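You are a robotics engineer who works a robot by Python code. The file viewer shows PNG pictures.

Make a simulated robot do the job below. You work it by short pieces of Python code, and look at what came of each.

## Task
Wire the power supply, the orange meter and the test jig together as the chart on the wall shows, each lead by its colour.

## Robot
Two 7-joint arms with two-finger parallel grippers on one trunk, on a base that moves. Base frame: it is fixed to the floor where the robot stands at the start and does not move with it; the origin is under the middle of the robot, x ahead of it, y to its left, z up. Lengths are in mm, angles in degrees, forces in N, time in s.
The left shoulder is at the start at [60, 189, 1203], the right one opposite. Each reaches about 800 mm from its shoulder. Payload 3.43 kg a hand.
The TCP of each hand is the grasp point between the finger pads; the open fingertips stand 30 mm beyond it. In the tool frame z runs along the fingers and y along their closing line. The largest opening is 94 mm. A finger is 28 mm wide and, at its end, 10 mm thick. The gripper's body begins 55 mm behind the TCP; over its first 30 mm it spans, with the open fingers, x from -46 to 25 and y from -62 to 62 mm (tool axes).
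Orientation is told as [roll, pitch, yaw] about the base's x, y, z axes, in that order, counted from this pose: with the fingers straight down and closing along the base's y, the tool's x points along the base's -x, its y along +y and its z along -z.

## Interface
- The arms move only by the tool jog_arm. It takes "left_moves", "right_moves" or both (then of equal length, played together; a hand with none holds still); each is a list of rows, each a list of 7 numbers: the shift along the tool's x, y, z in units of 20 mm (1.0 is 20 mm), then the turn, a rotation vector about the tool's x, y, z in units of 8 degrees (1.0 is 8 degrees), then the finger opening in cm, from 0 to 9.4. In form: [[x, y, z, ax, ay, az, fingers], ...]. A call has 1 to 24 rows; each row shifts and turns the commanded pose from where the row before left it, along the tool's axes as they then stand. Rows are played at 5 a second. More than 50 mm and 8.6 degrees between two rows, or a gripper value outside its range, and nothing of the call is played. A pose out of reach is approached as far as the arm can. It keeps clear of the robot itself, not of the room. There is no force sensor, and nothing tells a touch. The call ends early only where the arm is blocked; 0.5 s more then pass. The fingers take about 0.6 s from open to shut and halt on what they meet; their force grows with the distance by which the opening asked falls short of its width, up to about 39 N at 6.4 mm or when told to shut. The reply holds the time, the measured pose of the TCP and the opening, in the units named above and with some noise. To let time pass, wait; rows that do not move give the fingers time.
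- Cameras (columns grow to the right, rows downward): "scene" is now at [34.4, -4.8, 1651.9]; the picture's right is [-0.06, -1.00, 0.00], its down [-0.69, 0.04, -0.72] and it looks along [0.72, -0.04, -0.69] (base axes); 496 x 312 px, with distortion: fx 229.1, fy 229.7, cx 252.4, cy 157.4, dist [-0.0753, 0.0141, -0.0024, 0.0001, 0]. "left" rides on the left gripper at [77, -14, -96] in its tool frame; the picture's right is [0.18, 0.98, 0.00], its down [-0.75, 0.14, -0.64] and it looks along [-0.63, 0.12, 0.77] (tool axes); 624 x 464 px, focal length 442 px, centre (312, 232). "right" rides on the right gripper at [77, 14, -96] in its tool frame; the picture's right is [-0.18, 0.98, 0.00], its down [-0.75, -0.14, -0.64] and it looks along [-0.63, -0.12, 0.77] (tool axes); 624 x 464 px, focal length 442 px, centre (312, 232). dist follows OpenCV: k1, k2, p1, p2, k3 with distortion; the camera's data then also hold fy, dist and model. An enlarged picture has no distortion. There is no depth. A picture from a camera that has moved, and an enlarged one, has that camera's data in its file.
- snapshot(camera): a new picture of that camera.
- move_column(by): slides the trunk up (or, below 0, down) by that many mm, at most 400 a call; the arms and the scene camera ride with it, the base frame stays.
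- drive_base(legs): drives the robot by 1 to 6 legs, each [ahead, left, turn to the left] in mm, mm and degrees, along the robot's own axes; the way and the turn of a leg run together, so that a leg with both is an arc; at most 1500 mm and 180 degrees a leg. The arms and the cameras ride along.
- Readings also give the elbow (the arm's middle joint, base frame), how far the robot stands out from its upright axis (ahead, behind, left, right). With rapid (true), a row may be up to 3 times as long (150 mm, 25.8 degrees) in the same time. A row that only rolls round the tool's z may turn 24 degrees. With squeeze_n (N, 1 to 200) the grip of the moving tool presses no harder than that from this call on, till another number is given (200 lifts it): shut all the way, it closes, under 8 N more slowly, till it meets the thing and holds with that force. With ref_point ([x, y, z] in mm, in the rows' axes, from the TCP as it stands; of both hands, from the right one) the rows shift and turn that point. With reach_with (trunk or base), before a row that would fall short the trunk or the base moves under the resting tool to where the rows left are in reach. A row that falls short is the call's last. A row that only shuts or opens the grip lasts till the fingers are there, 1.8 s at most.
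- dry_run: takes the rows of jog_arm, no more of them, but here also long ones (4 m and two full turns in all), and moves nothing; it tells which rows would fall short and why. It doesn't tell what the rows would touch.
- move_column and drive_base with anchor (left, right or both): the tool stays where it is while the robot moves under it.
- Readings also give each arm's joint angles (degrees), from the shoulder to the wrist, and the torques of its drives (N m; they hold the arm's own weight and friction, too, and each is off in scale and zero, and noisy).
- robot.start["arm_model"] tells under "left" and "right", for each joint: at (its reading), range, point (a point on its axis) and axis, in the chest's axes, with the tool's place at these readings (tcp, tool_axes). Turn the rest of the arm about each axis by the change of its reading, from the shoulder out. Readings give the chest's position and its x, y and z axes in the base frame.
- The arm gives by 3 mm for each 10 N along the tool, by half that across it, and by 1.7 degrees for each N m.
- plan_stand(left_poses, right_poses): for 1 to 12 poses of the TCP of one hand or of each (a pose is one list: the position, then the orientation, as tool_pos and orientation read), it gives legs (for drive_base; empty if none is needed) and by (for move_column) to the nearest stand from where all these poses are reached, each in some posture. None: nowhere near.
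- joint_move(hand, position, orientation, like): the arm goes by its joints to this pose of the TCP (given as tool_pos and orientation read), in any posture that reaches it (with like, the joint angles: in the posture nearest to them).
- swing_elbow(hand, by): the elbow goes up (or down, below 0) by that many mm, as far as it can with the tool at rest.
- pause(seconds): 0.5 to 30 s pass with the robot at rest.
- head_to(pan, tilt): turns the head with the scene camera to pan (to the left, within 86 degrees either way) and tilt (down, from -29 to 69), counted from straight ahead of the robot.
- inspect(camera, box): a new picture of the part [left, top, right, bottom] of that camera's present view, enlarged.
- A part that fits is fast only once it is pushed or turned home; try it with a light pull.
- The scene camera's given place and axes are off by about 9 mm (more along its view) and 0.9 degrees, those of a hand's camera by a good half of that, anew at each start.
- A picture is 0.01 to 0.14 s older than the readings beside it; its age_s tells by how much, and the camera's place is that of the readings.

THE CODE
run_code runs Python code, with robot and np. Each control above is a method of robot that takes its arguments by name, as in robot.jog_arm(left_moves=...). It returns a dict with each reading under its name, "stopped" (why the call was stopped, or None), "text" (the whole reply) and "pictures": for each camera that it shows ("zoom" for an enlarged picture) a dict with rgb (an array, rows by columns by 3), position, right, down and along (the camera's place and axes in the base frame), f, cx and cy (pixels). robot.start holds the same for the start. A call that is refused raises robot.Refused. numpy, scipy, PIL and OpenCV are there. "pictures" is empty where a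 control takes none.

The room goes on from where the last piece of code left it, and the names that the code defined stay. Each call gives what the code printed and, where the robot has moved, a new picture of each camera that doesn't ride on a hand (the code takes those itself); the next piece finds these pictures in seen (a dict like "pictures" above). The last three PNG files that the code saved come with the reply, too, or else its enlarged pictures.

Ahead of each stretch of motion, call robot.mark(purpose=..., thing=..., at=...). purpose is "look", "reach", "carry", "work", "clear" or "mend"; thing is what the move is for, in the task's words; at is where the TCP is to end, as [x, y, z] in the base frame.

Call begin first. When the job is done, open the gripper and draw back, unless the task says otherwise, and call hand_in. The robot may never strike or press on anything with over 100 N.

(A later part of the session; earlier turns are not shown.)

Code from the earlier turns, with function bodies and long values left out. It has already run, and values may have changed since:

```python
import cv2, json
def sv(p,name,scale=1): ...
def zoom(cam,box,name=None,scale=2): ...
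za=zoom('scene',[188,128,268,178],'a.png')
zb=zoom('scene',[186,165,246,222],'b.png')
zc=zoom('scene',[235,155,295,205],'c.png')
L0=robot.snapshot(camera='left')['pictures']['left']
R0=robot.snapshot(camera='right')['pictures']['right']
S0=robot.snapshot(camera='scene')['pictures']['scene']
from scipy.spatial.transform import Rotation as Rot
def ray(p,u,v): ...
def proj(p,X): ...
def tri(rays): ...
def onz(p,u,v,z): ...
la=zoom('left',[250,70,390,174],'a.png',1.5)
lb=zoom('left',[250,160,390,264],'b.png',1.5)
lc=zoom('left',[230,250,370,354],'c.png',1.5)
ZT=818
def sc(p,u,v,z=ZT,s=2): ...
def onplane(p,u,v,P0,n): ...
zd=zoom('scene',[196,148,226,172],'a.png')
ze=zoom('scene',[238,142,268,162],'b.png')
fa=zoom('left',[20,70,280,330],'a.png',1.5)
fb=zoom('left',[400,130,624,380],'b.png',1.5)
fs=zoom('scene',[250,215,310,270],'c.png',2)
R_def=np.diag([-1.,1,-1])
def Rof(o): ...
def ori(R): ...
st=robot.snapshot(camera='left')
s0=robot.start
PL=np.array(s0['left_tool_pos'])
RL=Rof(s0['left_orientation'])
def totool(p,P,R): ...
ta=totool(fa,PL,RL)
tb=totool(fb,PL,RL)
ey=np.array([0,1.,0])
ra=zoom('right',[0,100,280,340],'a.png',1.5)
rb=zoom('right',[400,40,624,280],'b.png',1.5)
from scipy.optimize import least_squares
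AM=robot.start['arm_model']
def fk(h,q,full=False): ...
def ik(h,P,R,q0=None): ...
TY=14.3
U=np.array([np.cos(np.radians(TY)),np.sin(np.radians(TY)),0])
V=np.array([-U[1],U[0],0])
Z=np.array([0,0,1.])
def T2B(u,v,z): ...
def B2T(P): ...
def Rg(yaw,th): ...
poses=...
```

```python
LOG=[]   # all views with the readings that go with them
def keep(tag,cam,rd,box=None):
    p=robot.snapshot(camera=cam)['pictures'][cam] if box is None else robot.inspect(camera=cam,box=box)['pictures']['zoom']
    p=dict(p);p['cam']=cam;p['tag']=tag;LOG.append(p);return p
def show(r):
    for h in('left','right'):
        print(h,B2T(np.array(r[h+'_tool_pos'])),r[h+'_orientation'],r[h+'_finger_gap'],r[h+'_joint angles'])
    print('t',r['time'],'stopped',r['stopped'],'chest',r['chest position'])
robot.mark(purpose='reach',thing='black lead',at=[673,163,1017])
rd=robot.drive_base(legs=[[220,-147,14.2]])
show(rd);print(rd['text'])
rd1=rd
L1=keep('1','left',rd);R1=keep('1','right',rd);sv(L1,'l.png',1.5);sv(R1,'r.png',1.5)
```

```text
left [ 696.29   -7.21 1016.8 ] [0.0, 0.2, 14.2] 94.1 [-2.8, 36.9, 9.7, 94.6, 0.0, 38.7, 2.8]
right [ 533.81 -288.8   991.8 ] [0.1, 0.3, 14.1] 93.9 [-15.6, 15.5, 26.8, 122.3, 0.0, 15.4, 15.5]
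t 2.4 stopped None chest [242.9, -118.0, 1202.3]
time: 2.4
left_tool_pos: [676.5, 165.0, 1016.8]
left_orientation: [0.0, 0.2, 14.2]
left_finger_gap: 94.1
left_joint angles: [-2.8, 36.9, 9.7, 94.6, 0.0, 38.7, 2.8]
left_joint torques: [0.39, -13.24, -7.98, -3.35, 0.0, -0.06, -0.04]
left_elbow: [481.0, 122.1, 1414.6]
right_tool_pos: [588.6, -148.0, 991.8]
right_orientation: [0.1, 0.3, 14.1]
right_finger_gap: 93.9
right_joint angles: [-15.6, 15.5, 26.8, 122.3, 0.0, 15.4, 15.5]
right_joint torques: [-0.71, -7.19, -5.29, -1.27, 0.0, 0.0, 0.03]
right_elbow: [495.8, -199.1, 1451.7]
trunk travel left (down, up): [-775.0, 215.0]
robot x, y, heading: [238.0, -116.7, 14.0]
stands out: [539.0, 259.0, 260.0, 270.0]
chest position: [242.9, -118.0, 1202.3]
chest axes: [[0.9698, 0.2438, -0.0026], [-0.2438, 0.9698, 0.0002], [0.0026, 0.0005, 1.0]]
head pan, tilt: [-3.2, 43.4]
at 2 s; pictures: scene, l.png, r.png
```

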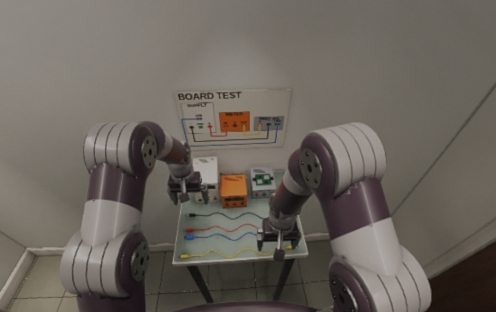

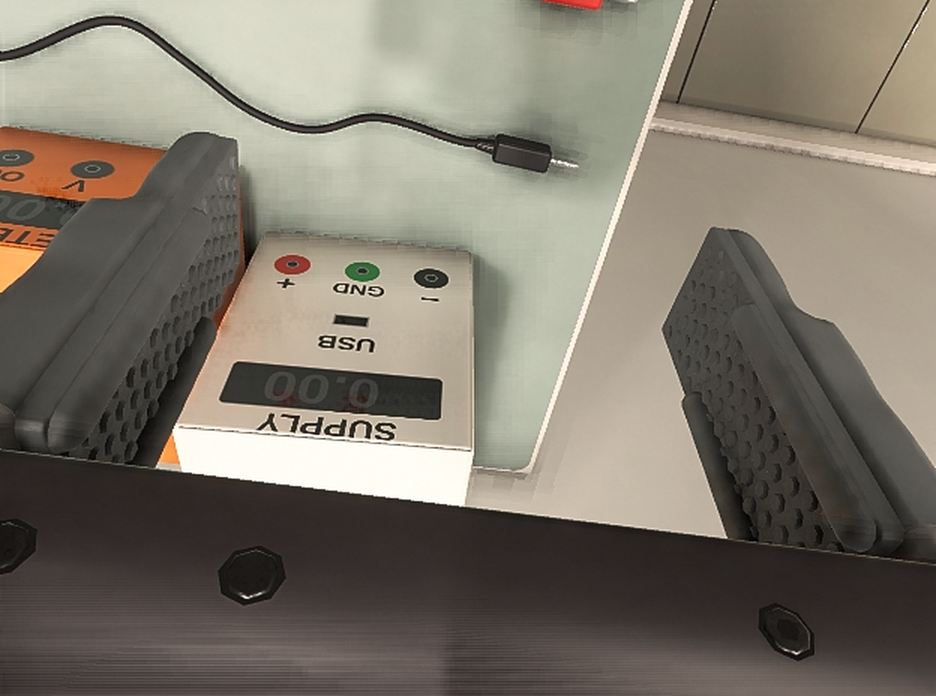

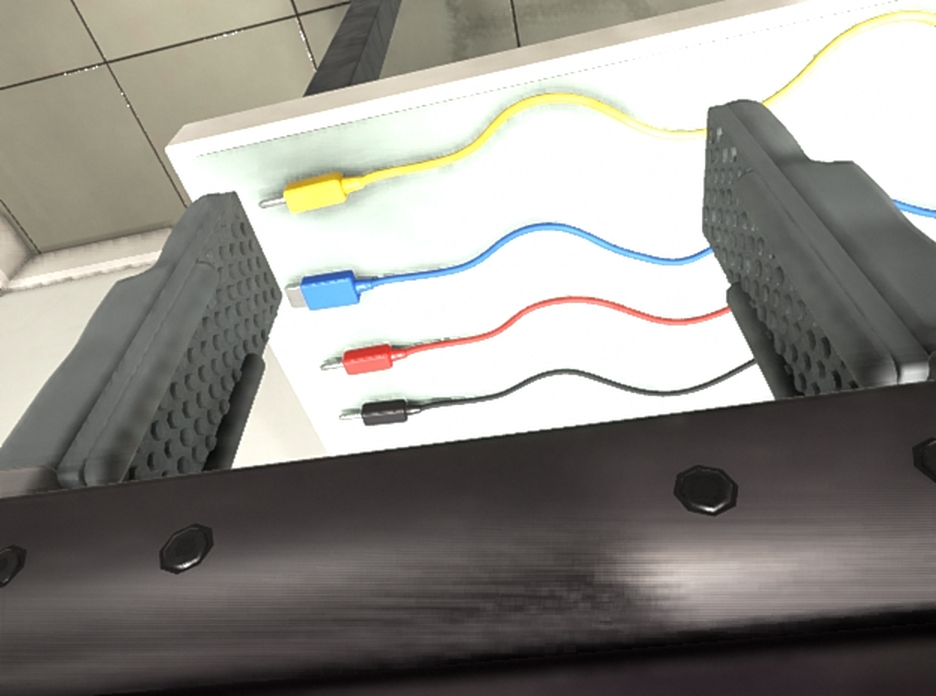

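```python
def Z2(cam,box,name=None,scale=1.5,tag=None):
    p=dict(robot.inspect(camera=cam,box=box)['pictures']['zoom']);p['cam']=cam;p['s']=scale
    if name: sv(p,name,scale)
    return p
l1a=Z2('left',[165,135,325,254],'a.png')
l1b=Z2('left',[300,65,404,142],'b.png')
l1c=Z2('left',[0,70,140,174],'c.png')
```

```text
at 2 s; pictures: a.png, b.png, c.png
```

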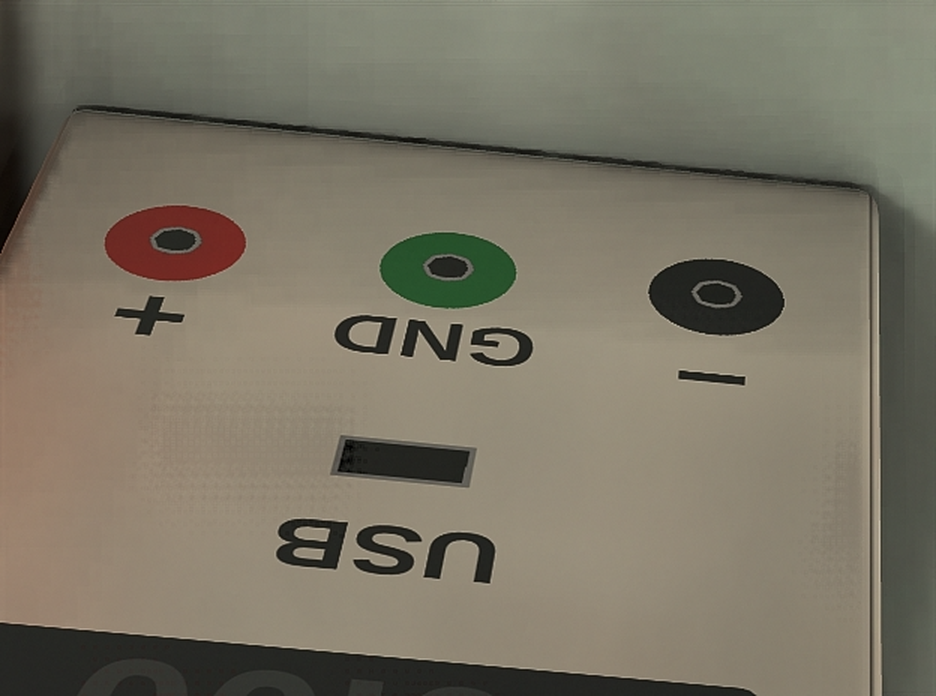

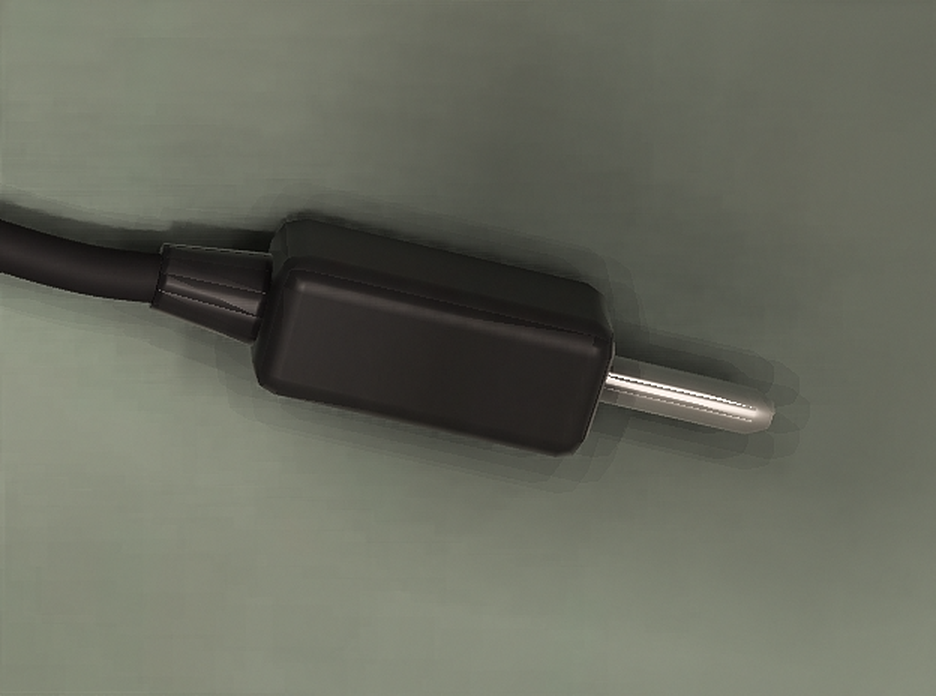

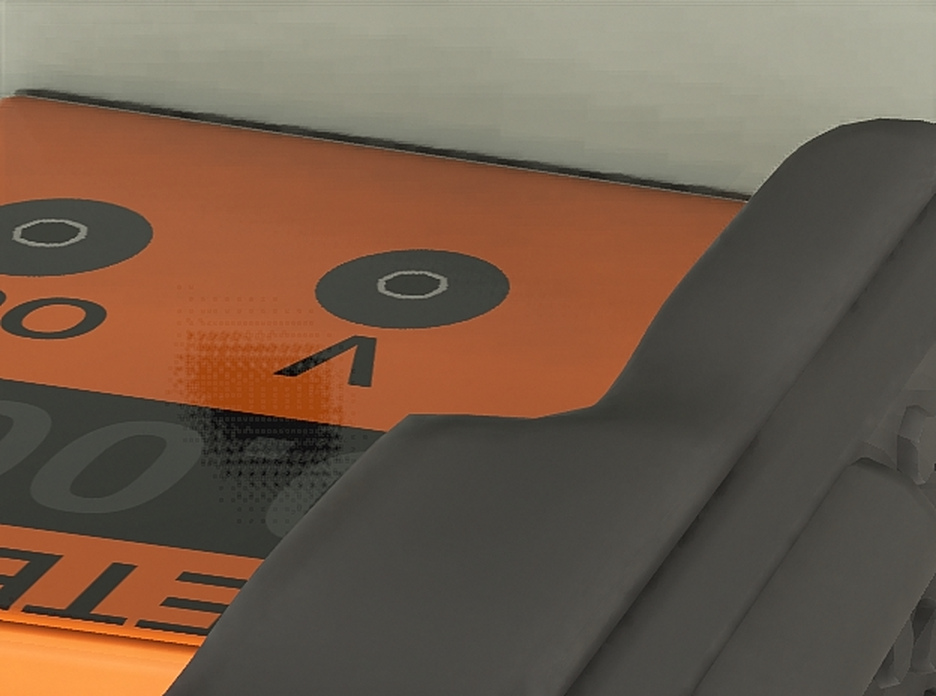

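```python
r1a=Z2('right',[150,100,310,219],'a.png')
r1b=Z2('right',[190,215,310,304],'b.png')
s1a=Z2('scene',[185,165,285,228],'c.png',2)
```

```text
at 2 s; pictures: a.png, b.png, c.png
```

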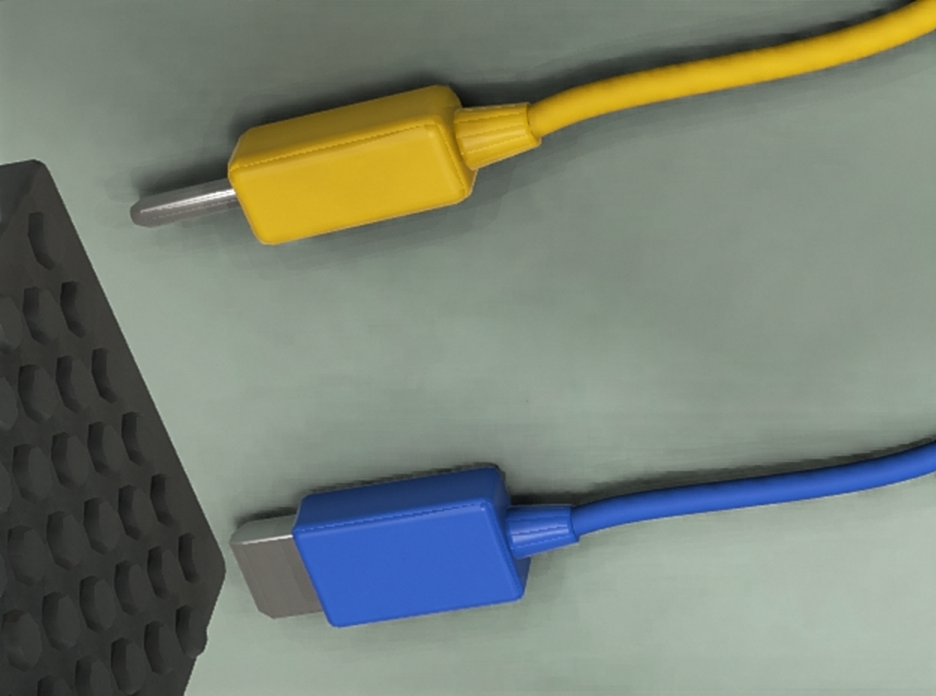

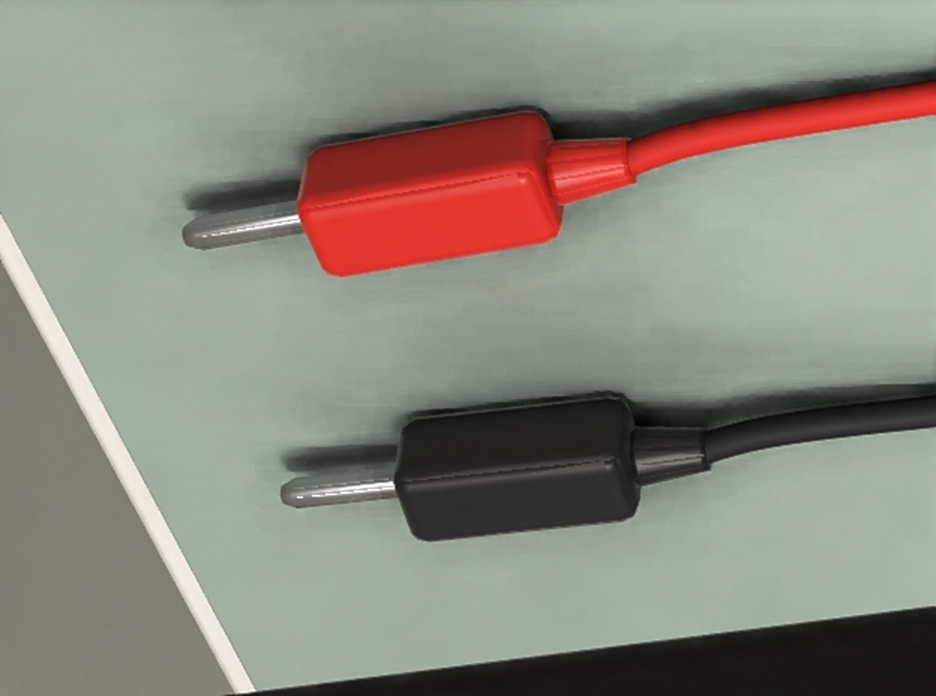

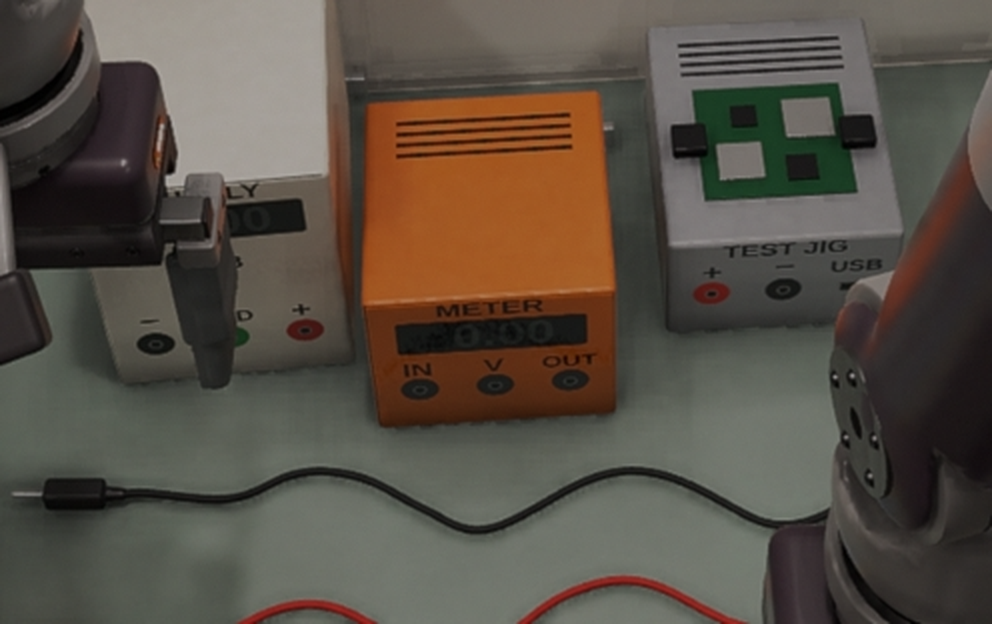

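```python
for p,r,h in((L0,s0,'left'),(L1,rd1,'left'),(R0,s0,'right'),(R1,rd1,'right')):
    t=totool(p,np.array(r[h+'_tool_pos']),Rof(r[h+'_orientation']));print(h,t['position'],t['right'].round(4).tolist(),t['along'].round(4).tolist())
def px(p,u,v,s=None):
    s=s or p.get('s',1); return ((u+0.5)/s-0.5,(v+0.5)/s-0.5)
print(B2T(tri([ray(lc,720/1.5,208/1.5),ray(l1b,775/1.5,416/1.5)])[0]),tri([ray(lc,720/1.5,208/1.5),ray(l1b,775/1.5,416/1.5)])[1])
print(B2T(tri([ray(lc,373/1.5,212/1.5),ray(l1b,157/1.5,276/1.5)])[0]))
print(B2T(tri([ray(lc,470/1.5,452/1.5),ray(l1a,872/1.5,187/1.5)])[0]))
for n,(p,u,v) in dict(ytip=(r1a,130,213),yback=(r1a,534,124),bback=(r1a,575,522),rtip=(r1b,182,235),rback=(r1b,632,160),ktip=(r1b,280,494),kback=(r1b,707,450)).items(): print(n,B2T(onz(p,u/1.5,v/1.5,ZT+6)))
print(l1a['cx'],l1a['cy'],l1a['f'], (312-165)*624/160,(232-135)*624/160)
```

```text
left [ 77.52 -13.53 -97.43] [0.1872, 0.9823, -0.0004] [-0.6318, 0.1207, 0.7658]
left [ 77.61 -14.28 -99.13] [0.1831, 0.9831, -0.0007] [-0.631, 0.1181, 0.7667]
right [ 76.67  14.3  -97.07] [-0.1842, 0.9829, 0.0015] [-0.6307, -0.1194, 0.7668]
right [ 77.25  14.39 -95.87] [-0.1845, 0.9828, 0.0009] [-0.6323, -0.1193, 0.7655]
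[737.11  52.13 831.04] [0.22323100996824538, 0.223231009968122]
[735.01   4.08 830.74]
[792.52  12.72 826.34]
ytip [ 575.04 -390.63  824.  ]
yback [ 573.2  -342.83  824.  ]
bback [ 624.86 -353.07  824.  ]
rtip [ 671.22 -395.32  824.  ]
rback [ 670.12 -347.71  824.  ]
ktip [ 709.22 -397.17  824.  ]
kback [ 711.39 -349.84  824.  ]
573.2 378.2 1723.3 573.3 378.3
at 2 s; pictures: none, as the robot has not moved
```

```python
for k in range(4):
    r=robot.pause(seconds=0.5)
    a=robot.snapshot(camera='left')['pictures']['left'];b=robot.snapshot(camera='right')['pictures']['right']
    print(r['left_tool_pos'],r['left_orientation'],a['position'],a['along'].tolist(),'|',r['right_tool_pos'],r['right_orientation'],b['position'],r['chest position'],r['robot x, y, heading'],r['left_joint angles'])
print(L1['position'],L1['along'].tolist(),R1['position'])
```

```text
[673.6, 164.1, 1018.4] [0.0, 0.1, 14.2] [ 605.   132.4 1114.9] [0.5807, 0.2678, -0.7688] | [588.7, -147.2, 992.2] [0.1, 0.2, 14.1] [ 508.8 -153.4 1088.3] [241.4, -117.3, 1203.3] [238.0, -116.7, 14.0] [-2.8, 36.9, 9.8, 94.7, 0.0, 38.7, 2.8]
[673.3, 164.1, 1018.6] [0.0, 0.1, 14.2] [ 604.6  132.4 1115. ] [0.5809, 0.2678, -0.7686] | [588.4, -147.3, 992.3] [0.1, 0.2, 14.1] [ 508.4 -153.5 1088.4] [241.2, -117.3, 1203.3] [238.0, -116.7, 14.0] [-2.8, 36.9, 9.8, 94.7, 0.0, 38.7, 2.8]
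[673.2, 164.1, 1018.5] [0.0, 0.1, 14.2] [ 604.6  132.4 1115. ] [0.5809, 0.2678, -0.7686] | [588.4, -147.3, 992.3] [0.1, 0.2, 14.1] [ 508.4 -153.5 1088.4] [241.2, -117.3, 1203.3] [238.0, -116.7, 14.0] [-2.8, 36.9, 9.8, 94.7, 0.0, 38.7, 2.8]
[673.3, 164.1, 1018.5] [0.0, 0.1, 14.2] [ 604.6  132.4 1115. ] [0.5809, 0.2678, -0.7686] | [588.4, -147.2, 992.3] [0.1, 0.2, 14.1] [ 508.4 -153.5 1088.4] [241.2, -117.3, 1203.3] [238.0, -116.7, 14.0] [-2.8, 36.9, 9.8, 94.7, 0.0, 38.7, 2.8]
[ 605.1  132.2 1116.2] [0.5802, 0.2686, -0.7689] [ 510.7 -152.9 1088.1]
at 4 s; pictures: scene
```

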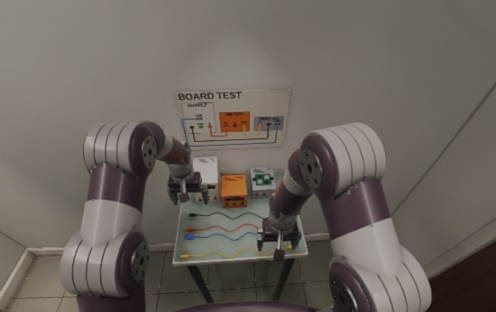

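```python
rd1=r
for p in (l1a,l1b,l1c,r1a,r1b): print(p['position'],p['along'].tolist())
tL=totool(a,np.array(r['left_tool_pos']),Rof(r['left_orientation']));tR=totool(b,np.array(r['right_tool_pos']),Rof(r['right_orientation']))
print(tL['position'],tR['position'])
for p,c,s in [(za,'scene',2),(zb,'scene',2),(zc,'scene',2),(zd,'scene',2),(ze,'scene',2),(fs,'scene',2),(la,'left',1.5),(lb,'left',1.5),(lc,'left',1.5),(fa,'left',1.5),(fb,'left',1.5),(ra,'right',1.5),(rb,'right',1.5)]:
    p['cam']=c;p['s']=s
old=dict(l1a=l1a,l1b=l1b,l1c=l1c,r1a=r1a,r1b=r1b,s1a=s1a)
new=dict(l1a=Z2('left',[165,135,325,254]),l1b=Z2('left',[300,65,404,142]),l1c=Z2('left',[0,70,140,174]),r1a=Z2('right',[150,100,310,219]),r1b=Z2('right',[190,215,310,304]),s1a=Z2('scene',[185,165,285,228],None,2))
for k in old:
    g=lambda p:cv2.cvtColor(p['rgb'],cv2.COLOR_RGB2GRAY).astype(np.float32)
    print(k,cv2.phaseCorrelate(g(old[k]),g(new[k])),new[k]['position'])
s1b=Z2('scene',[160,160,230,204],'a.png',2);s1c=Z2('scene',[170,205,310,275],'b.png',2)
```

```text
[ 605.1  132.2 1116.2] [0.5802, 0.2686, -0.7689]
[ 605.1  132.2 1116.2] [0.5802, 0.2686, -0.7689]
[ 605.1  132.2 1116.2] [0.5802, 0.2686, -0.7689]
[ 510.7 -152.9 1088.1] [0.6381, 0.0386, -0.769]
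[ 510.7 -152.9 1088.1] [0.6381, 0.0386, -0.769]
[ 74.55 -13.88 -96.37] [ 79.46  13.55 -95.8 ]
l1a ((-1.5701423123646236, 2.990980848417678), 0.9412355858357747) [ 604.6  132.4 1115. ]
l1b ((-5.125501722006561, 6.835359076995104), 0.6859682302856446) [ 604.6  132.4 1115. ]
l1c ((0.30557627178541225, 0.2084855809041528), 0.311228026936849) [ 604.6  132.4 1115. ]
r1a ((0.4891458144024341, 0.8557143060081103), 0.5942532334391276) [ 508.4 -153.5 1088.4]
r1b ((0.6278424708502826, 0.4964724477261768), 0.8767465157063802) [ 508.4 -153.5 1088.4]
s1a ((0.06783969024883163, -0.05984822068242579), 0.9498600382328033) [ 273.4 -114.7 1651.9]
at 4 s; pictures: a.png, b.png
```

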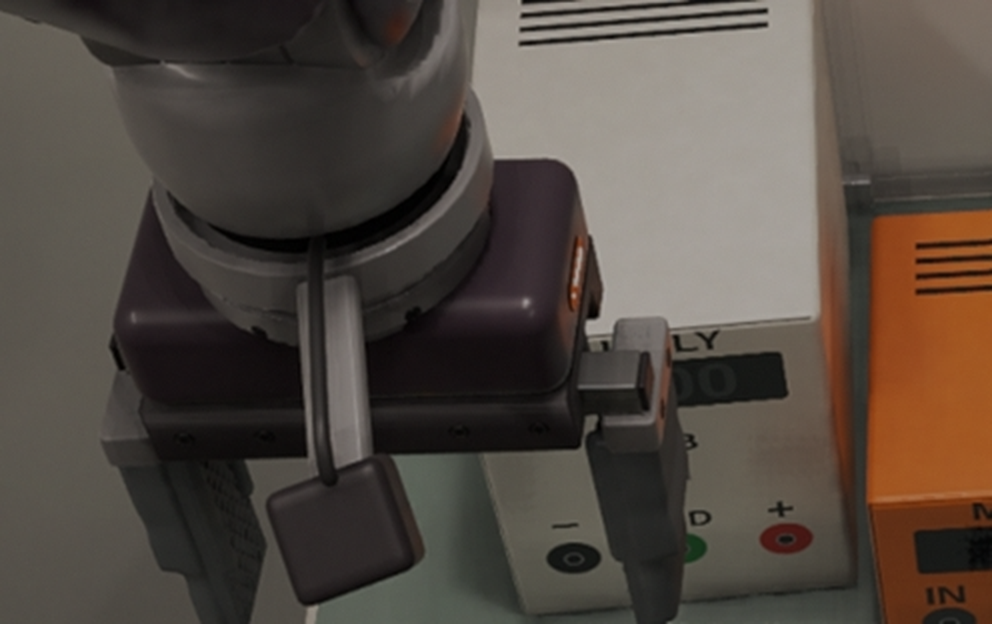

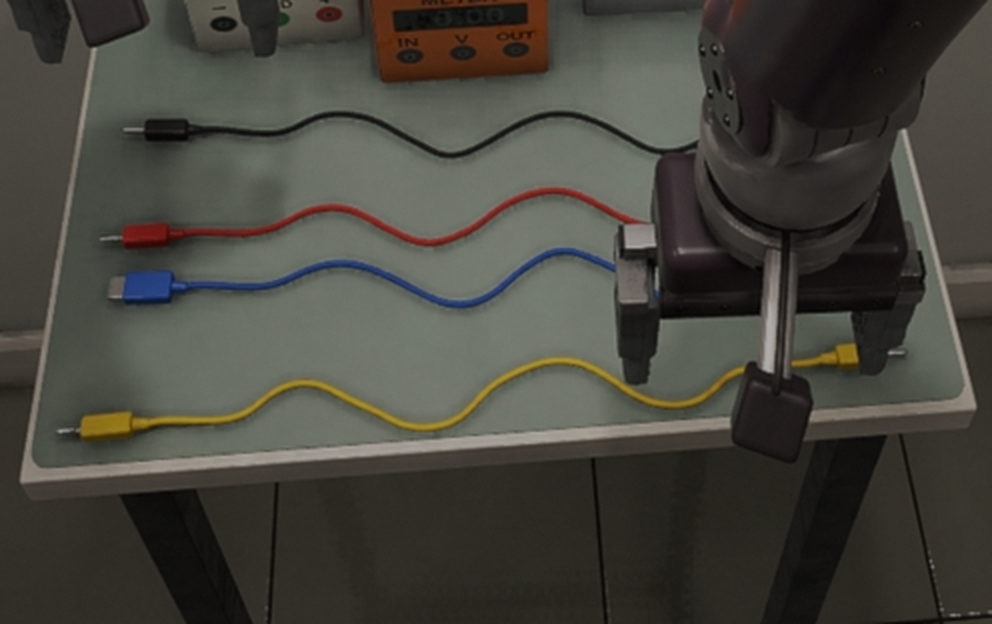

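```python
def camR(p): 
    M=np.array([p['right'],p['down'],p['along']]).T;u_,s_,v_=np.linalg.svd(M);return u_@v_
def mount(h):
    sg=1 if h=='left' else -1
    al=np.array([-0.6312,0.1193*sg,0.7664]);al/=np.linalg.norm(al);ri=np.array([0.1845*sg,0.9828,0]);ri-=al*(ri@al);ri/=np.linalg.norm(ri)
    return np.array([77.,-14*sg,-96.3]),np.array([ri,np.cross(al,ri),al]).T
STOP={}  # (stop,cam)-> dict(P,R,sp,sr,gap) : prior of tool pose (hands) or camera pose (scene)
def addstop(k,r,pics,sp=0.7,sr=0.08,cmd=None):
    for c,p in pics.items():
        if c=='scene': STOP[(k,c)]=dict(P=np.array(p['position'],float),R=camR(p),sp=sp*1.4,sr=sr);continue
        t,Rm=mount(c);R1=camR(p)@Rm.T;R2=Rof(r[c+'_orientation'])
        R=Rot.from_matrix([R1,R2]).mean().as_matrix()
        P=(np.array(p['position'])-R@t+np.array(r[c+'_tool_pos']))/2
        STOP[(k,c)]=dict(P=P,R=R,sp=sp,sr=sr,gap=r[c+'_finger_gap'])
addstop(0,s0,dict(left=L0,right=R0,scene=S0),1.2,0.12)
addstop(1,rd1,dict(left=new['l1a'],right=new['r1a'],scene=new['s1a']),0.6)
STOP[(1,'left')]['P']=(STOP[(1,'left')]['P']+ (np.array([676.5,165,1016.8])+l1a['position']-STOP[(1,'left')]['R']@mount('left')[0])/2)/2
STOP[(1,'right')]['P']=(STOP[(1,'right')]['P']+ (np.array([588.6,-148,991.8])+r1a['position']-STOP[(1,'right')]['R']@mount('right')[0])/2)/2
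OBS=[]
def ob(k,p,pts,sig=1.5):
    for n,(u,v) in pts.items():
        uu,vv=u/p['s'],v/p['s']
        OBS.append(dict(k=(k,p['cam']),n=n,xy=np.array([(uu-p['cx'])/p['f'],(vv-p['cy'])/p['f']]),sig=sig/p['s']/p['f']))
ob(0,za,dict(sM=(149,506),sG=(230,485),sP=(311,464),sU=(218,417),mI=(455,496),mV=(535,477),mO=(614,458),jP=(737,355),jM=(812,338),jU=(886,322)))
ob(0,zb,dict(YLt=(249,555),RLt=(230,332),YLb=(374,519)),2.5)
ob(0,zc,dict(KRt=(701,143),RRt=(734,212),KRb=(590,160),RRb=(622,238),BRb=(680,322)),2.5)
ob(0,la,dict(YLt=(620,177),YLb=(143,224)),2);ob(0,lb,dict(RLt=(593,412),RLb=(204,438),BLb=(132,228)),2);ob(0,lc,dict(KLt=(720,208),KLb=(373,212)),2)
ob(1,l1a,dict(sP=(175,240),sG=(448,267.5),sM=(716.5,294),sU=(403.5,461)));ob(1,l1b,dict(KLt=(775,416),KLb=(157,276)),3);ob(1,l1c,dict(mV=(412,285),mO=(50,233)))
ob(1,r1a,dict(YRt=(130,213),YRb=(534,124),BRb=(575,522)),2);ob(1,r1b,dict(RRt=(182,235),RRb=(632,160),KRt=(280,494),KRb=(707,450)),2)
ob(1,s1a,dict(sM=(156,343.5),sP=(305,329.5),mI=(420,389.5),mV=(495,384.5),mO=(570,380),jP=(711.5,293),jM=(783.5,289),KLt=(12,494),KLb=(124,493)))
ob(1,s1c,dict(RLt=(99,239),RLb=(184,234),BLb=(187,286),YLt=(56,432),YLb=(148,423),YRt=(907,353)),2)
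# finger pad corners: name f<hand><side><edge>; side +-y, edge +-x
ob(0,fa,{'fl-+':(423,60),'fl--':(430,278)},3);ob(0,fb,{'fl++':(520,59),'fl+-':(427,249)},3)
ob(0,ra,{'fr-+':(456,79),'fr--':(548,281)},3);ob(0,rb,{'fr++':(495,90),'fr+-':(483,336)},3)
SOL={'cal':{c:np.zeros(6) for c in('left','right','scene')},'lm':{},'fin':np.array([13.7,2.,29.7]),'pose':{},'zt':np.array([822.,26.,5.5,4.5])}
def campose(k,sol):
    s=STOP[k];d=sol['pose'].get(k,np.zeros(6));P=s['P']+d[:3];R=Rot.from_rotvec(np.radians(d[3:])).as_matrix()@s['R']
    c=sol['cal'][k[1]];Rc=Rot.from_rotvec(np.radians(c[3:])).as_matrix()
    if k[1]=='scene': return P+R@c[:3],R@Rc,P,R
    t,Rm=mount(k[1]);return P+R@(t+c[:3]),R@Rm@Rc,P,R
def initlm(n):
    rs=[]
    for o in OBS:
        if o['n']==n:
            C,Rc,_,_=campose(o['k'],SOL);d=Rc@np.r_[o['xy'],1];rs.append((C,d/np.linalg.norm(d)))
    z=827 if n[0] in 'KRBY' else (886 if n=='sU' else 848)
    C,d=rs[-1];return C+d*(z-C[2])/d[2]
EXTRA=[]
def solve(verbose=True,free=None):
    keys=sorted({o['k'] for o in OBS},key=str);lms=sorted({o['n'] for o in OBS if o['n'][0]!='f'})
    for n in lms:
        if n not in SOL['lm']: SOL['lm'][n]=initlm(n)
    cams=['left','right','scene']
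    x0=np.concatenate([SOL['cal'][c] for c in cams]+[SOL['fin'],SOL['zt']]+[SOL['pose'].get(k,np.zeros(6)) for k in keys]+[SOL['lm'][n] for n in lms])
    def unpack(x):
        s={'cal':{c:x[6*i:6*i+6] for i,c in enumerate(cams)},'fin':x[18:21],'zt':x[21:25]};i=25
        s['pose']={k:x[i+6*j:i+6*j+6] for j,k in enumerate(keys)};i+=6*len(keys)
        s['lm']={n:x[i+3*j:i+3*j+3] for j,n in enumerate(lms)};return s
    def res(x,det=False):
        s=unpack(x);cp={k:campose(k,s) for k in keys};out=[]
        for o in OBS:
            C,Rc,P,R=cp[o['k']];n=o['n']
            if n[0]=='f':
                f=s['fin'];X=P+R@np.array([f[0]*(1 if n[3]=='+' else -1),(STOP[o['k']]['gap']/2+f[1])*(1 if n[2]=='+' else -1),f[2]])
            else: X=s['lm'][n]
            d=Rc.T@(X-C);out.append((d[:2]/d[2]-o['xy'])/o['sig'])
        if det: return out
        for c in cams:
            a,b=(7,0.9) if c=='scene' else (3.5,0.5)
            out.append(s['cal'][c]/np.array([a,a,a,b,b,b]))
        out.append((s['fin']-[13.7,2,29.7])/[0.5,1.5,0.4]);out.append((s['zt']-[822,26,5.5,4.5])/[30,3,0.3,0.7])
        for k in keys: out.append(s['pose'][k]/np.array([STOP[k]['sp']]*3+[STOP[k]['sr']]*3))
        zt=s['zt'];L=s['lm']
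        for n in lms:
            if n[0] in 'KRY' and len(n)==3: out.append([(L[n][2]-zt[0]-zt[2])/0.2])
            if n[0]=='B' and len(n)==3: out.append([(L[n][2]-zt[0]-zt[3])/0.2])
            if n in('sM','sG','sP','mI','mV','mO','jP','jM','jU'): out.append([(L[n][2]-zt[0]-zt[1])/0.15])
        for a,b,c in(('sM','sG','sP'),('mI','mV','mO'),('jP','jM','jU')): out.append((L[a]+L[c]-2*L[b])/0.2)
        out.append((L['sU']-L['sG'])[:2]/0.15)
        for e in EXTRA: out.append(np.atleast_1d(e(s)))
        return np.concatenate(out)
    r=least_squares(res,x0,method='trf',loss='soft_l1',f_scale=2,x_scale='jac',max_nfev=30)
    s=unpack(r.x);SOL['cal']=s['cal'];SOL['fin']=s['fin'];SOL['zt']=s['zt'];SOL['pose'].update(s['pose']);SOL['lm'].update(s['lm'])
    sd=unpack(np.sqrt(np.diag(np.linalg.inv(r.jac.T@r.jac))))
    if verbose:
        print('cost',r.cost,len(r.fun)-len(x0))
        for c in cams: print(c,s['cal'][c],sd['cal'][c])
        print('fin',s['fin'],'zt',s['zt'],sd['zt'])
        for n in lms:
            if verbose is True or n in verbose: print(n,B2T(s['lm'][n]),sd['lm'][n])
        for o,e in zip(OBS,res(r.x,True)):
            if np.abs(e).max()>2.5: print('  out',o['k'],o['n'],e)
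    return s
s=solve()
```

```text
cost 2854.0682188213696 88
left [-2.38  0.39  0.87 -0.29  0.25 -1.07] [1.6  1.42 2.12 0.47 0.45 0.38]
right [-1.16 -0.46 -0.72 -0.05 -0.   -0.03] [2.66 1.39 2.62 0.48 0.44 0.46]
scene [ 0.74  0.96 -3.47 -0.05  0.04 -0.2 ] [6.23 6.06 6.65 0.39 0.37 0.53]
fin [14.27  2.95 30.62] zt [821.95  26.     5.24   4.81] [7.6  2.83 0.34 0.71]
BLb [666.16  11.38 826.7 ] [4.92 4.31 7.63]
BRb [ 624.71 -352.68  826.82] [6.74 1.77 7.63]
KLb [764.3   14.73 827.21] [5.57 4.36 7.61]
KLt [766.7   65.69 827.19] [5.4  4.92 7.6 ]
KRb [ 710.36 -349.39  827.25] [9.16 1.84 7.6 ]
KRt [ 708.25 -396.35  827.24] [9.48 2.55 7.6 ]
RLb [699.45  17.08 827.13] [5.2  4.41 7.6 ]
RLt [697.4   67.33 827.05] [5.   4.75 7.6 ]
RRb [ 669.31 -347.27  827.26] [7.93 1.69 7.6 ]
RRt [ 670.45 -394.48  827.26] [8.34 2.56 7.6 ]
YLb [588.12  21.3  827.15] [4.39 4.25 7.6 ]
YLt [585.42  71.32 827.08] [4.29 4.53 7.6 ]
YRb [ 572.99 -342.48  827.24] [5.34 1.7  7.6 ]
YRt [ 574.98 -389.81  827.22] [5.72 2.82 7.6 ]
jM [ 840.01 -268.45  847.92] [7.5  4.47 8.05]
jP [ 839.44 -232.88  847.92] [7.26 4.86 8.05]
jU [ 837.53 -303.33  847.91] [7.86 4.92 8.05]
mI [ 799.18 -105.18  847.85] [6.55 4.56 8.05]
mO [ 796.76 -173.87  847.89] [6.51 4.2  8.05]
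mV [ 798.07 -139.44  847.87] [6.42 4.22 8.05]
sG [803.24 -37.07 848.07] [10.96  6.7   8.05]
sM [807.2    1.38 848.01] [6.2  4.32 8.05]
sP [811.89 -65.39 848.15] [6.91 4.18 8.05]
sU [802.84 -37.33 890.12] [10.97  6.7  16.84]
  out (0, 'scene') sM [ 6.45 16.01]
  out (0, 'scene') sG [19.58 20.36]
  out (0, 'scene') sP [10.94 13.67]
  out (0, 'scene') sU [18.55 15.35]
  out (0, 'scene') mI [-14.18  -6.87]
  out (0, 'scene') mV [-10.39  -5.27]
  out (0, 'scene') mO [-6.24 -3.4 ]
  out (0, 'scene') jP [-13.13  -1.94]
  out (0, 'scene') jM [-8.57 -2.83]
  out (0, 'scene') jU [-3.59 -0.82]
  out (0, 'scene') YLt [-3.68 -2.62]
  out (0, 'scene') RLt [-4.8 -5.4]
  out (0, 'scene') YLb [-1.49 -4.1 ]
  out (0, 'scene') KRt [17.8  17.95]
  out (0, 'scene') RRt [18.36 18.13]
  out (0, 'scene') KRb [17.17 20.02]
  out (0, 'scene') RRb [18.18 19.54]
  out (0, 'scene') BRb [18.47 19.62]
  out (0, 'left') KLt [  0.22 -10.81]
  out (0, 'left') KLb [ -3.7  -13.28]
  out (1, 'left') sP [-2.8  -7.74]
  out (1, 'left') sG [-24.74 -37.39]
  out (1, 'left') sU [-29.56 -27.13]
  out (1, 'left') KLt [-0.31 84.76]
  out (1, 'left') KLb [ 2.62 81.14]
  out (1, 'left') mV [ 95.24 108.55]
  out (1, 'left') mO [89.92 90.66]
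  out (1, 'scene') sM [ 5.88 22.64]
  out (1, 'scene') sP [10.75 21.18]
  out (1, 'scene') mI [-5.02 -4.99]
  out (1, 'scene') mV [-1.89 -2.64]
  out (1, 'scene') jP [-6.31  0.31]
  out (1, 'scene') KLb [ 3.8  -0.51]
  out (1, 'scene') RLb [ 1.45 -2.5 ]
  out (1, 'scene') YLt [-1.47  2.57]
  out (1, 'scene') YRt [16.95 27.38]
  out (0, 'left') fl-+ [-4.56 -3.47]
  out (0, 'left') fl-- [-4.88 -3.76]
  out (0, 'left') fl++ [-3.52 -0.72]
  out (0, 'left') fl+- [-3.85 -1.07]
  out (0, 'right') fr-+ [-1.04 21.94]
  out (0, 'right') fr-- [-1.09 19.98]
  out (0, 'right') fr++ [-2.1  23.72]
  out (0, 'right') fr+- [-1.41 18.59]
at 4 s; pictures: none, as the robot has not moved
```

```python
_lsq=least_squares
class _R: pass
def gn(res,x0,iters=8,**kw):
    x=x0.copy()
    for it in range(iters):
        r=res(x);J=np.empty((len(r),len(x)))
        for i in range(len(x)):
            xx=x.copy();xx[i]+=1e-4;J[:,i]=(res(xx)-r)/1e-4
        w=np.ones_like(r) if (it<2 and np.abs(r).max()>20) else 1/np.sqrt(np.sqrt(1+(r/2)**2))
        dx=np.linalg.lstsq(J*w[:,None],-r*w,rcond=None)[0];x=x+dx
        if np.abs(dx).max()<0.02: break
    o=_R();o.x=x;o.fun=res(x);o.jac=J*w[:,None];o.cost=float(o.fun@o.fun);return o
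least_squares=gn
s=solve()
```

```text
cost 32.23285534959031 88
left [-3.54 -0.61  2.17 -0.11  0.05 -0.45] [1.23 0.71 1.76 0.3  0.24 0.15]
right [-6.43 -2.3  -2.49 -0.74  0.17 -0.14] [1.24 1.06 1.86 0.34 0.36 0.2 ]
scene [  5.77  -4.23 -14.37  -1.28   0.49  -0.81] [4.51 4.58 3.49 0.28 0.26 0.19]
fin [14.14  1.93 29.74] zt [825.33  29.17   5.48   4.48] [2.7  1.49 0.3  0.68]
BLb [639.76  -0.25 829.8 ] [1.41 0.95 2.77]
BRb [ 634.72 -355.28  829.81] [1.97 1.28 2.77]
KLb [737.21   3.05 830.81] [1.55 1.06 2.7 ]
KLt [739.07  50.64 830.8 ] [1.53 1.24 2.69]
KRb [ 721.36 -351.84  830.8 ] [2.55 1.37 2.69]
KRt [ 719.34 -399.15  830.81] [2.67 1.62 2.69]
RLb [670.77   5.03 830.8 ] [1.4  0.99 2.69]
RLt [669.32  52.8  830.79] [1.36 1.11 2.69]
RRb [ 679.58 -349.65  830.8 ] [2.21 1.29 2.69]
RRt [ 680.9  -397.18  830.8 ] [2.34 1.57 2.69]
YLb [565.69   9.81 830.81] [1.21 0.91 2.69]
YLt [563.5   57.47 830.8 ] [1.21 1.   2.69]
YRb [ 582.23 -344.73  830.8 ] [1.59 1.17 2.69]
YRt [ 584.25 -392.16  830.81] [1.68 1.5  2.69]
jM [ 812.26 -280.38  854.5 ] [2.27 1.13 2.52]
jP [ 811.69 -248.19  854.49] [2.23 1.11 2.52]
jU [ 812.82 -312.57  854.49] [2.44 1.29 2.52]
mI [ 767.41 -121.17  854.5 ] [1.84 0.9  2.52]
mO [ 769.49 -185.08  854.49] [1.91 0.98 2.52]
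mV [ 768.46 -153.13  854.5 ] [1.86 0.91 2.51]
sG [797.62 -38.78 854.5 ] [1.88 1.03 2.52]
sM [795.32  -6.9  854.5 ] [1.85 1.14 2.52]
sP [799.92 -70.68 854.5 ] [1.93 0.97 2.52]
sU [797.62 -38.79 892.21] [1.89 1.   2.38]
at 4 s; pictures: none, as the robot has not moved
```

```python
CMD={}
for h in('left','right'):
    k=(1,h);_,_,P,R=campose(k,SOL);CMD[h]=dict(P=P.copy(),R=R.copy(),g=9.4)
def mkrows(h,poses):
    P,R=CMD[h]['P'].copy(),CMD[h]['R'].copy();rows=[]
    for (P2,R2,g) in poses:
        rows.append([*(R.T@(P2-P)/20),*(np.degrees(Rot.from_matrix(R.T@R2).as_rotvec())/8),g]);P,R=P2,R2
    return [[float(round(x,5)) for x in r] for r in rows]
def ease(n,a=0.25):
    t=np.arange(1,n+1)/n;v=1/(1-a)
    return np.where(t<a,v*t*t/(2*a),np.where(t>1-a,1-v*(1-t)**2/(2*a),v*(t-a/2)))
def bez(pts,s):
    pts=[np.array(p,float) for p in pts]
    while len(pts)>1: pts=[a*(1-s)+b*s for a,b in zip(pts[:-1],pts[1:])]
    return pts[0]
def path(h,P2,R2,n,g=None,via=(),rwin=(0,1),gwin=(0,1),start=None):
    P,R,g0=start if start else (CMD[h]['P'],CMD[h]['R'],CMD[h]['g']);g=g0 if g is None else g
    rv=Rot.from_matrix(R2@R.T).as_rotvec();out=[]
    for s in ease(n):
        sr=np.clip((s-rwin[0])/(rwin[1]-rwin[0]),0,1);sg=np.clip((s-gwin[0])/(gwin[1]-gwin[0]),0,1)
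        out.append((bez([P,*via,P2],s),Rot.from_rotvec(rv*sr).as_matrix()@R,float(g0+(g-g0)*sg)))
    return out
def chk(rows):
    a=np.array(rows);return np.linalg.norm(a[:,:3],axis=1).max()*20,np.linalg.norm(a[:,3:6],axis=1).max()*8
def go(left=None,right=None,dry=False,**kw):
    args={}
    if left and right:
        n=max(len(left),len(right));left=left+[left[-1]]*(n-len(left));right=right+[right[-1]]*(n-len(right))
    for h,p in(('left',left),('right',right)):
        if p: args[h+'_moves']=mkrows(h,p)
    if dry:
        print([chk(v) for v in args.values()]);r=robot.dry_run(**args);print(r['text']);return r
    r=robot.jog_arm(**args,**kw)
    for h,p in(('left',left),('right',right)):
        if p: CMD[h]=dict(P=p[-1][0].copy(),R=p[-1][1].copy(),g=p[-1][2])
    show(r)
    for h in('left','right'): print('  meas-cmd',h,B2T(np.array(r[h+'_tool_pos'])-CMD[h]['P']),np.degrees(Rot.from_matrix(Rof(r[h+'_orientation'])@CMD[h]['R'].T).as_rotvec()))
    if r['stopped']: print(r['text'])
    return r
def grasp_pose(tip,back,th,lead=16.,clear=0.8):
    d=tip-back;d[2]=0;d/=np.linalg.norm(d);R=Rg(np.degrees(np.arctan2(d[1],d[0])),th)
    fc=R@np.array([-14,0,30.]);lc_=R@np.array([14,0,30.])
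    P=tip-d*lead-d*(fc@d);P[2]=SOL['zt'][0]+clear-lc_[2];return P,R
LM=SOL['lm']
gL=grasp_pose(LM['KLt'],LM['KLb'],25);gR=grasp_pose(LM['KRt'],LM['KRb'],15)
print(B2T(gL[0]),ori(gL[1]),B2T(gR[0]),ori(gR[1]))
for dz in (0,-50,-100):
  for up in (0,50):
    Rc=Rot.from_euler('z',14.1,degrees=True).as_matrix()
    for h,g in(('left',gL),('right',gR)):
        least_squares=_lsq
        q,e=ik(h,Rc.T@(g[0]+Z*up-np.array([241.5,-117.5,1203+dz])),Rc.T@g[1],np.array([-8,50,26,60,-30,45,120.]));print(dz,up,h,q.round(0),round(e,2))
        least_squares=gn
pl=path('left',gL[0]+Z*150,gL[1],15,3.2);pr=path('right',gR[0]+Z*150,gR[1],15,3.2)
r=go(pl,pr,dry=True)
```

```text
[737.46   9.3  859.23] [ -0.   -25.   102.07] [ 720.93 -361.9   858.73] [ -0.   -15.   -78.15]
0 0 left [-11.  62.  27.  58. -37.  44. 128.] 0.0
0 0 right [ -7.  57.  28.  64. -26.  36. 120.] 0.0
0 50 left [-11.  53.  27.  63. -35.  47. 125.] 0.0
0 50 right [ -7.  49.  28.  69. -24.  39. 118.] 0.0
-50 0 left [-11.  53.  27.  63. -35.  47. 125.] 0.0
-50 0 right [ -7.  49.  28.  69. -24.  39. 118.] 0.0
-50 50 left [-11.  46.  27.  66. -33.  50. 122.] 0.0
-50 50 right [ -7.  42.  27.  72. -22.  44. 116.] 0.0
-100 0 left [-11.  46.  27.  66. -33.  50. 122.] 0.0
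-100 0 right [ -7.  42.  27.  72. -22.  44. 116.] 0.0
-100 50 left [-11.  40.  26.  68. -31.  54. 119.] 0.0
-100 50 right [ -7.  36.  27.  73. -20.  49. 113.] 0.0
[(np.float64(4.137753380761111), np.float64(8.069077092604829)), (np.float64(17.969793870826678), np.float64(8.285092384952627))]
every row is in reach
at 4 s; pictures: scene
```

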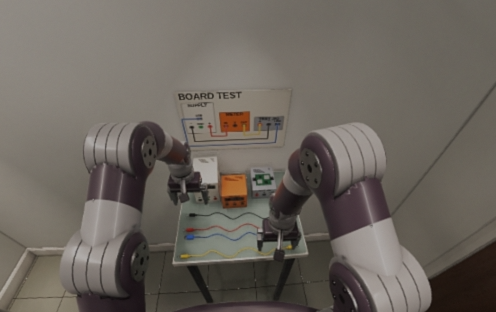

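```python
robot.mark(purpose='reach',thing='black lead',at=gL[0].round(1).tolist())
pl=path('left',gL[0]+Z*130,gL[1],15,3.2);pr=path('right',gR[0]+Z*130,gR[1],15,3.2)
rd=go(pl,pr)
def views(k,rd,cams=('left','right','scene'),save=True):
    pics={c:dict(robot.snapshot(camera=c)['pictures'][c]) for c in cams}
    for c,p in pics.items():
        p['cam']=c;p['s']=1.5
        if save and c!='scene': sv(p,c[0]+'.png',1.5)
    addstop(k,rd,pics);return pics
V2=views(2,rd)
s2=Z2('scene',[160,150,320,251],'s.png',2)
```

```text
left [735.97   8.38 989.6 ] [-0.1, -25.0, 101.8] 32.1 [-11.0, 46.8, 14.1, 78.0, -33.2, 49.9, 122.4]
right [ 720.32 -362.76  992.1 ] [0.0, -15.0, -78.1] 31.6 [-6.8, 40.1, 20.4, 78.7, -21.0, 45.1, 114.6]
t 8.7 stopped None chest [241.0, -118.0, 1202.4]
  meas-cmd left [-1.49 -0.93  0.37] [ 0.02 -0.09 -0.31]
  meas-cmd right [-0.61 -0.86  3.37] [-0.   -0.    0.05]
at 9 s; pictures: scene, l.png, r.png, s.png
```

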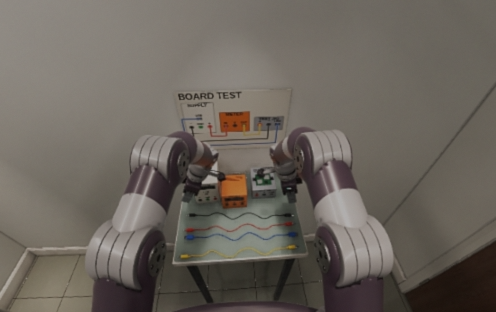

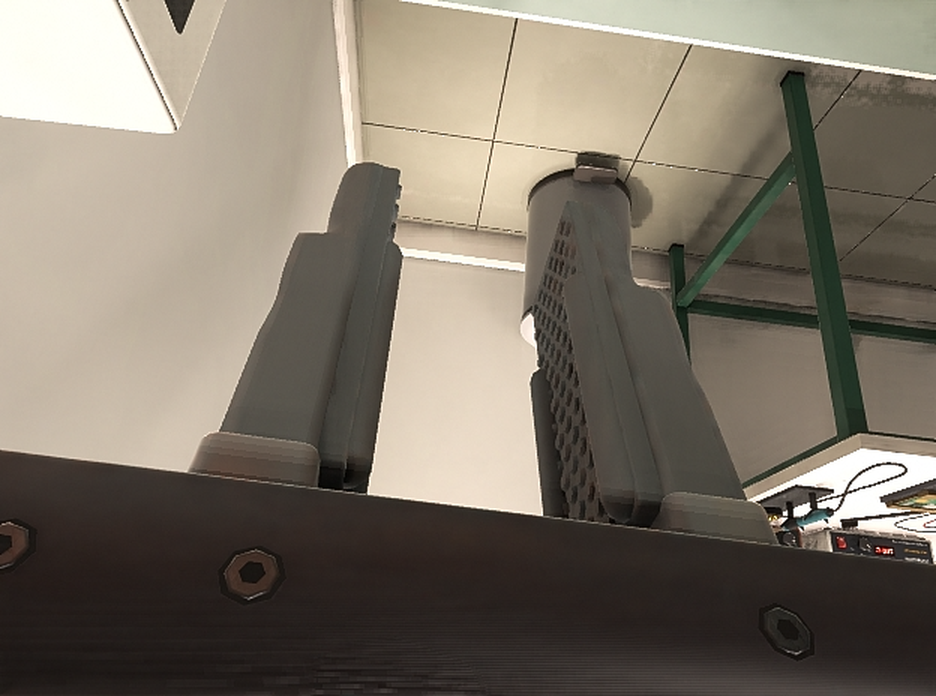

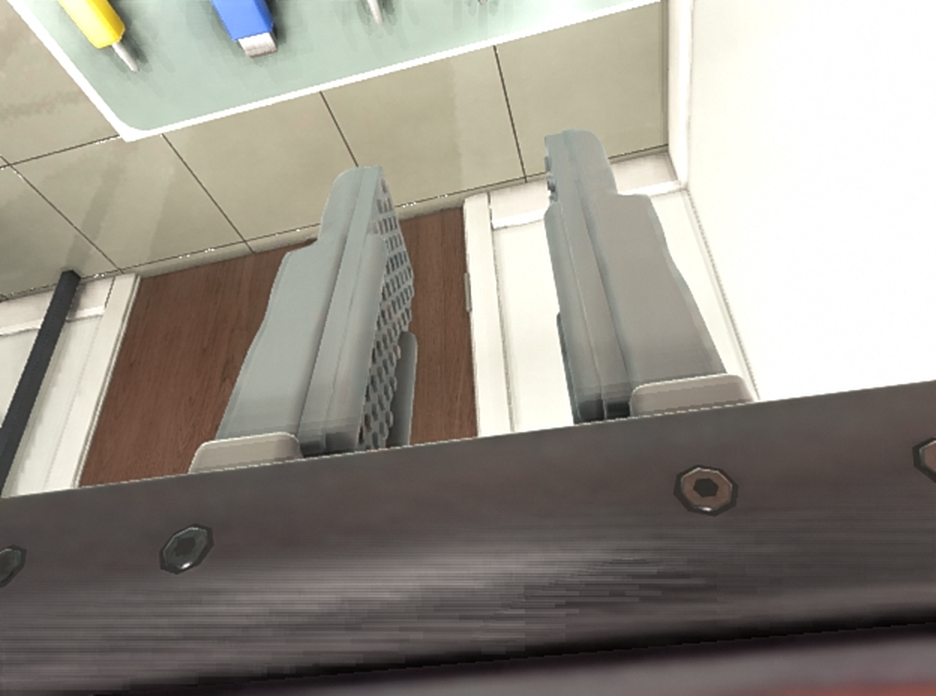

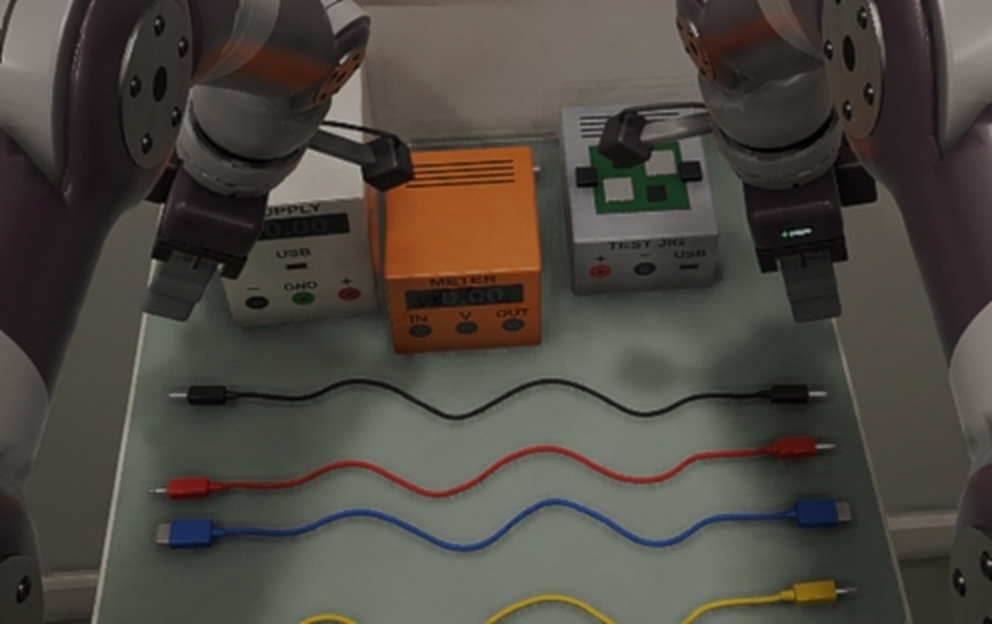

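```python
l2a=Z2('left',[200,90,440,268],'a.png')
r2a=Z2('right',[200,70,440,248],'b.png')
r2b=Z2('right',[30,0,270,178],'c.png')
```

```text
at 9 s; pictures: a.png, b.png, c.png
```

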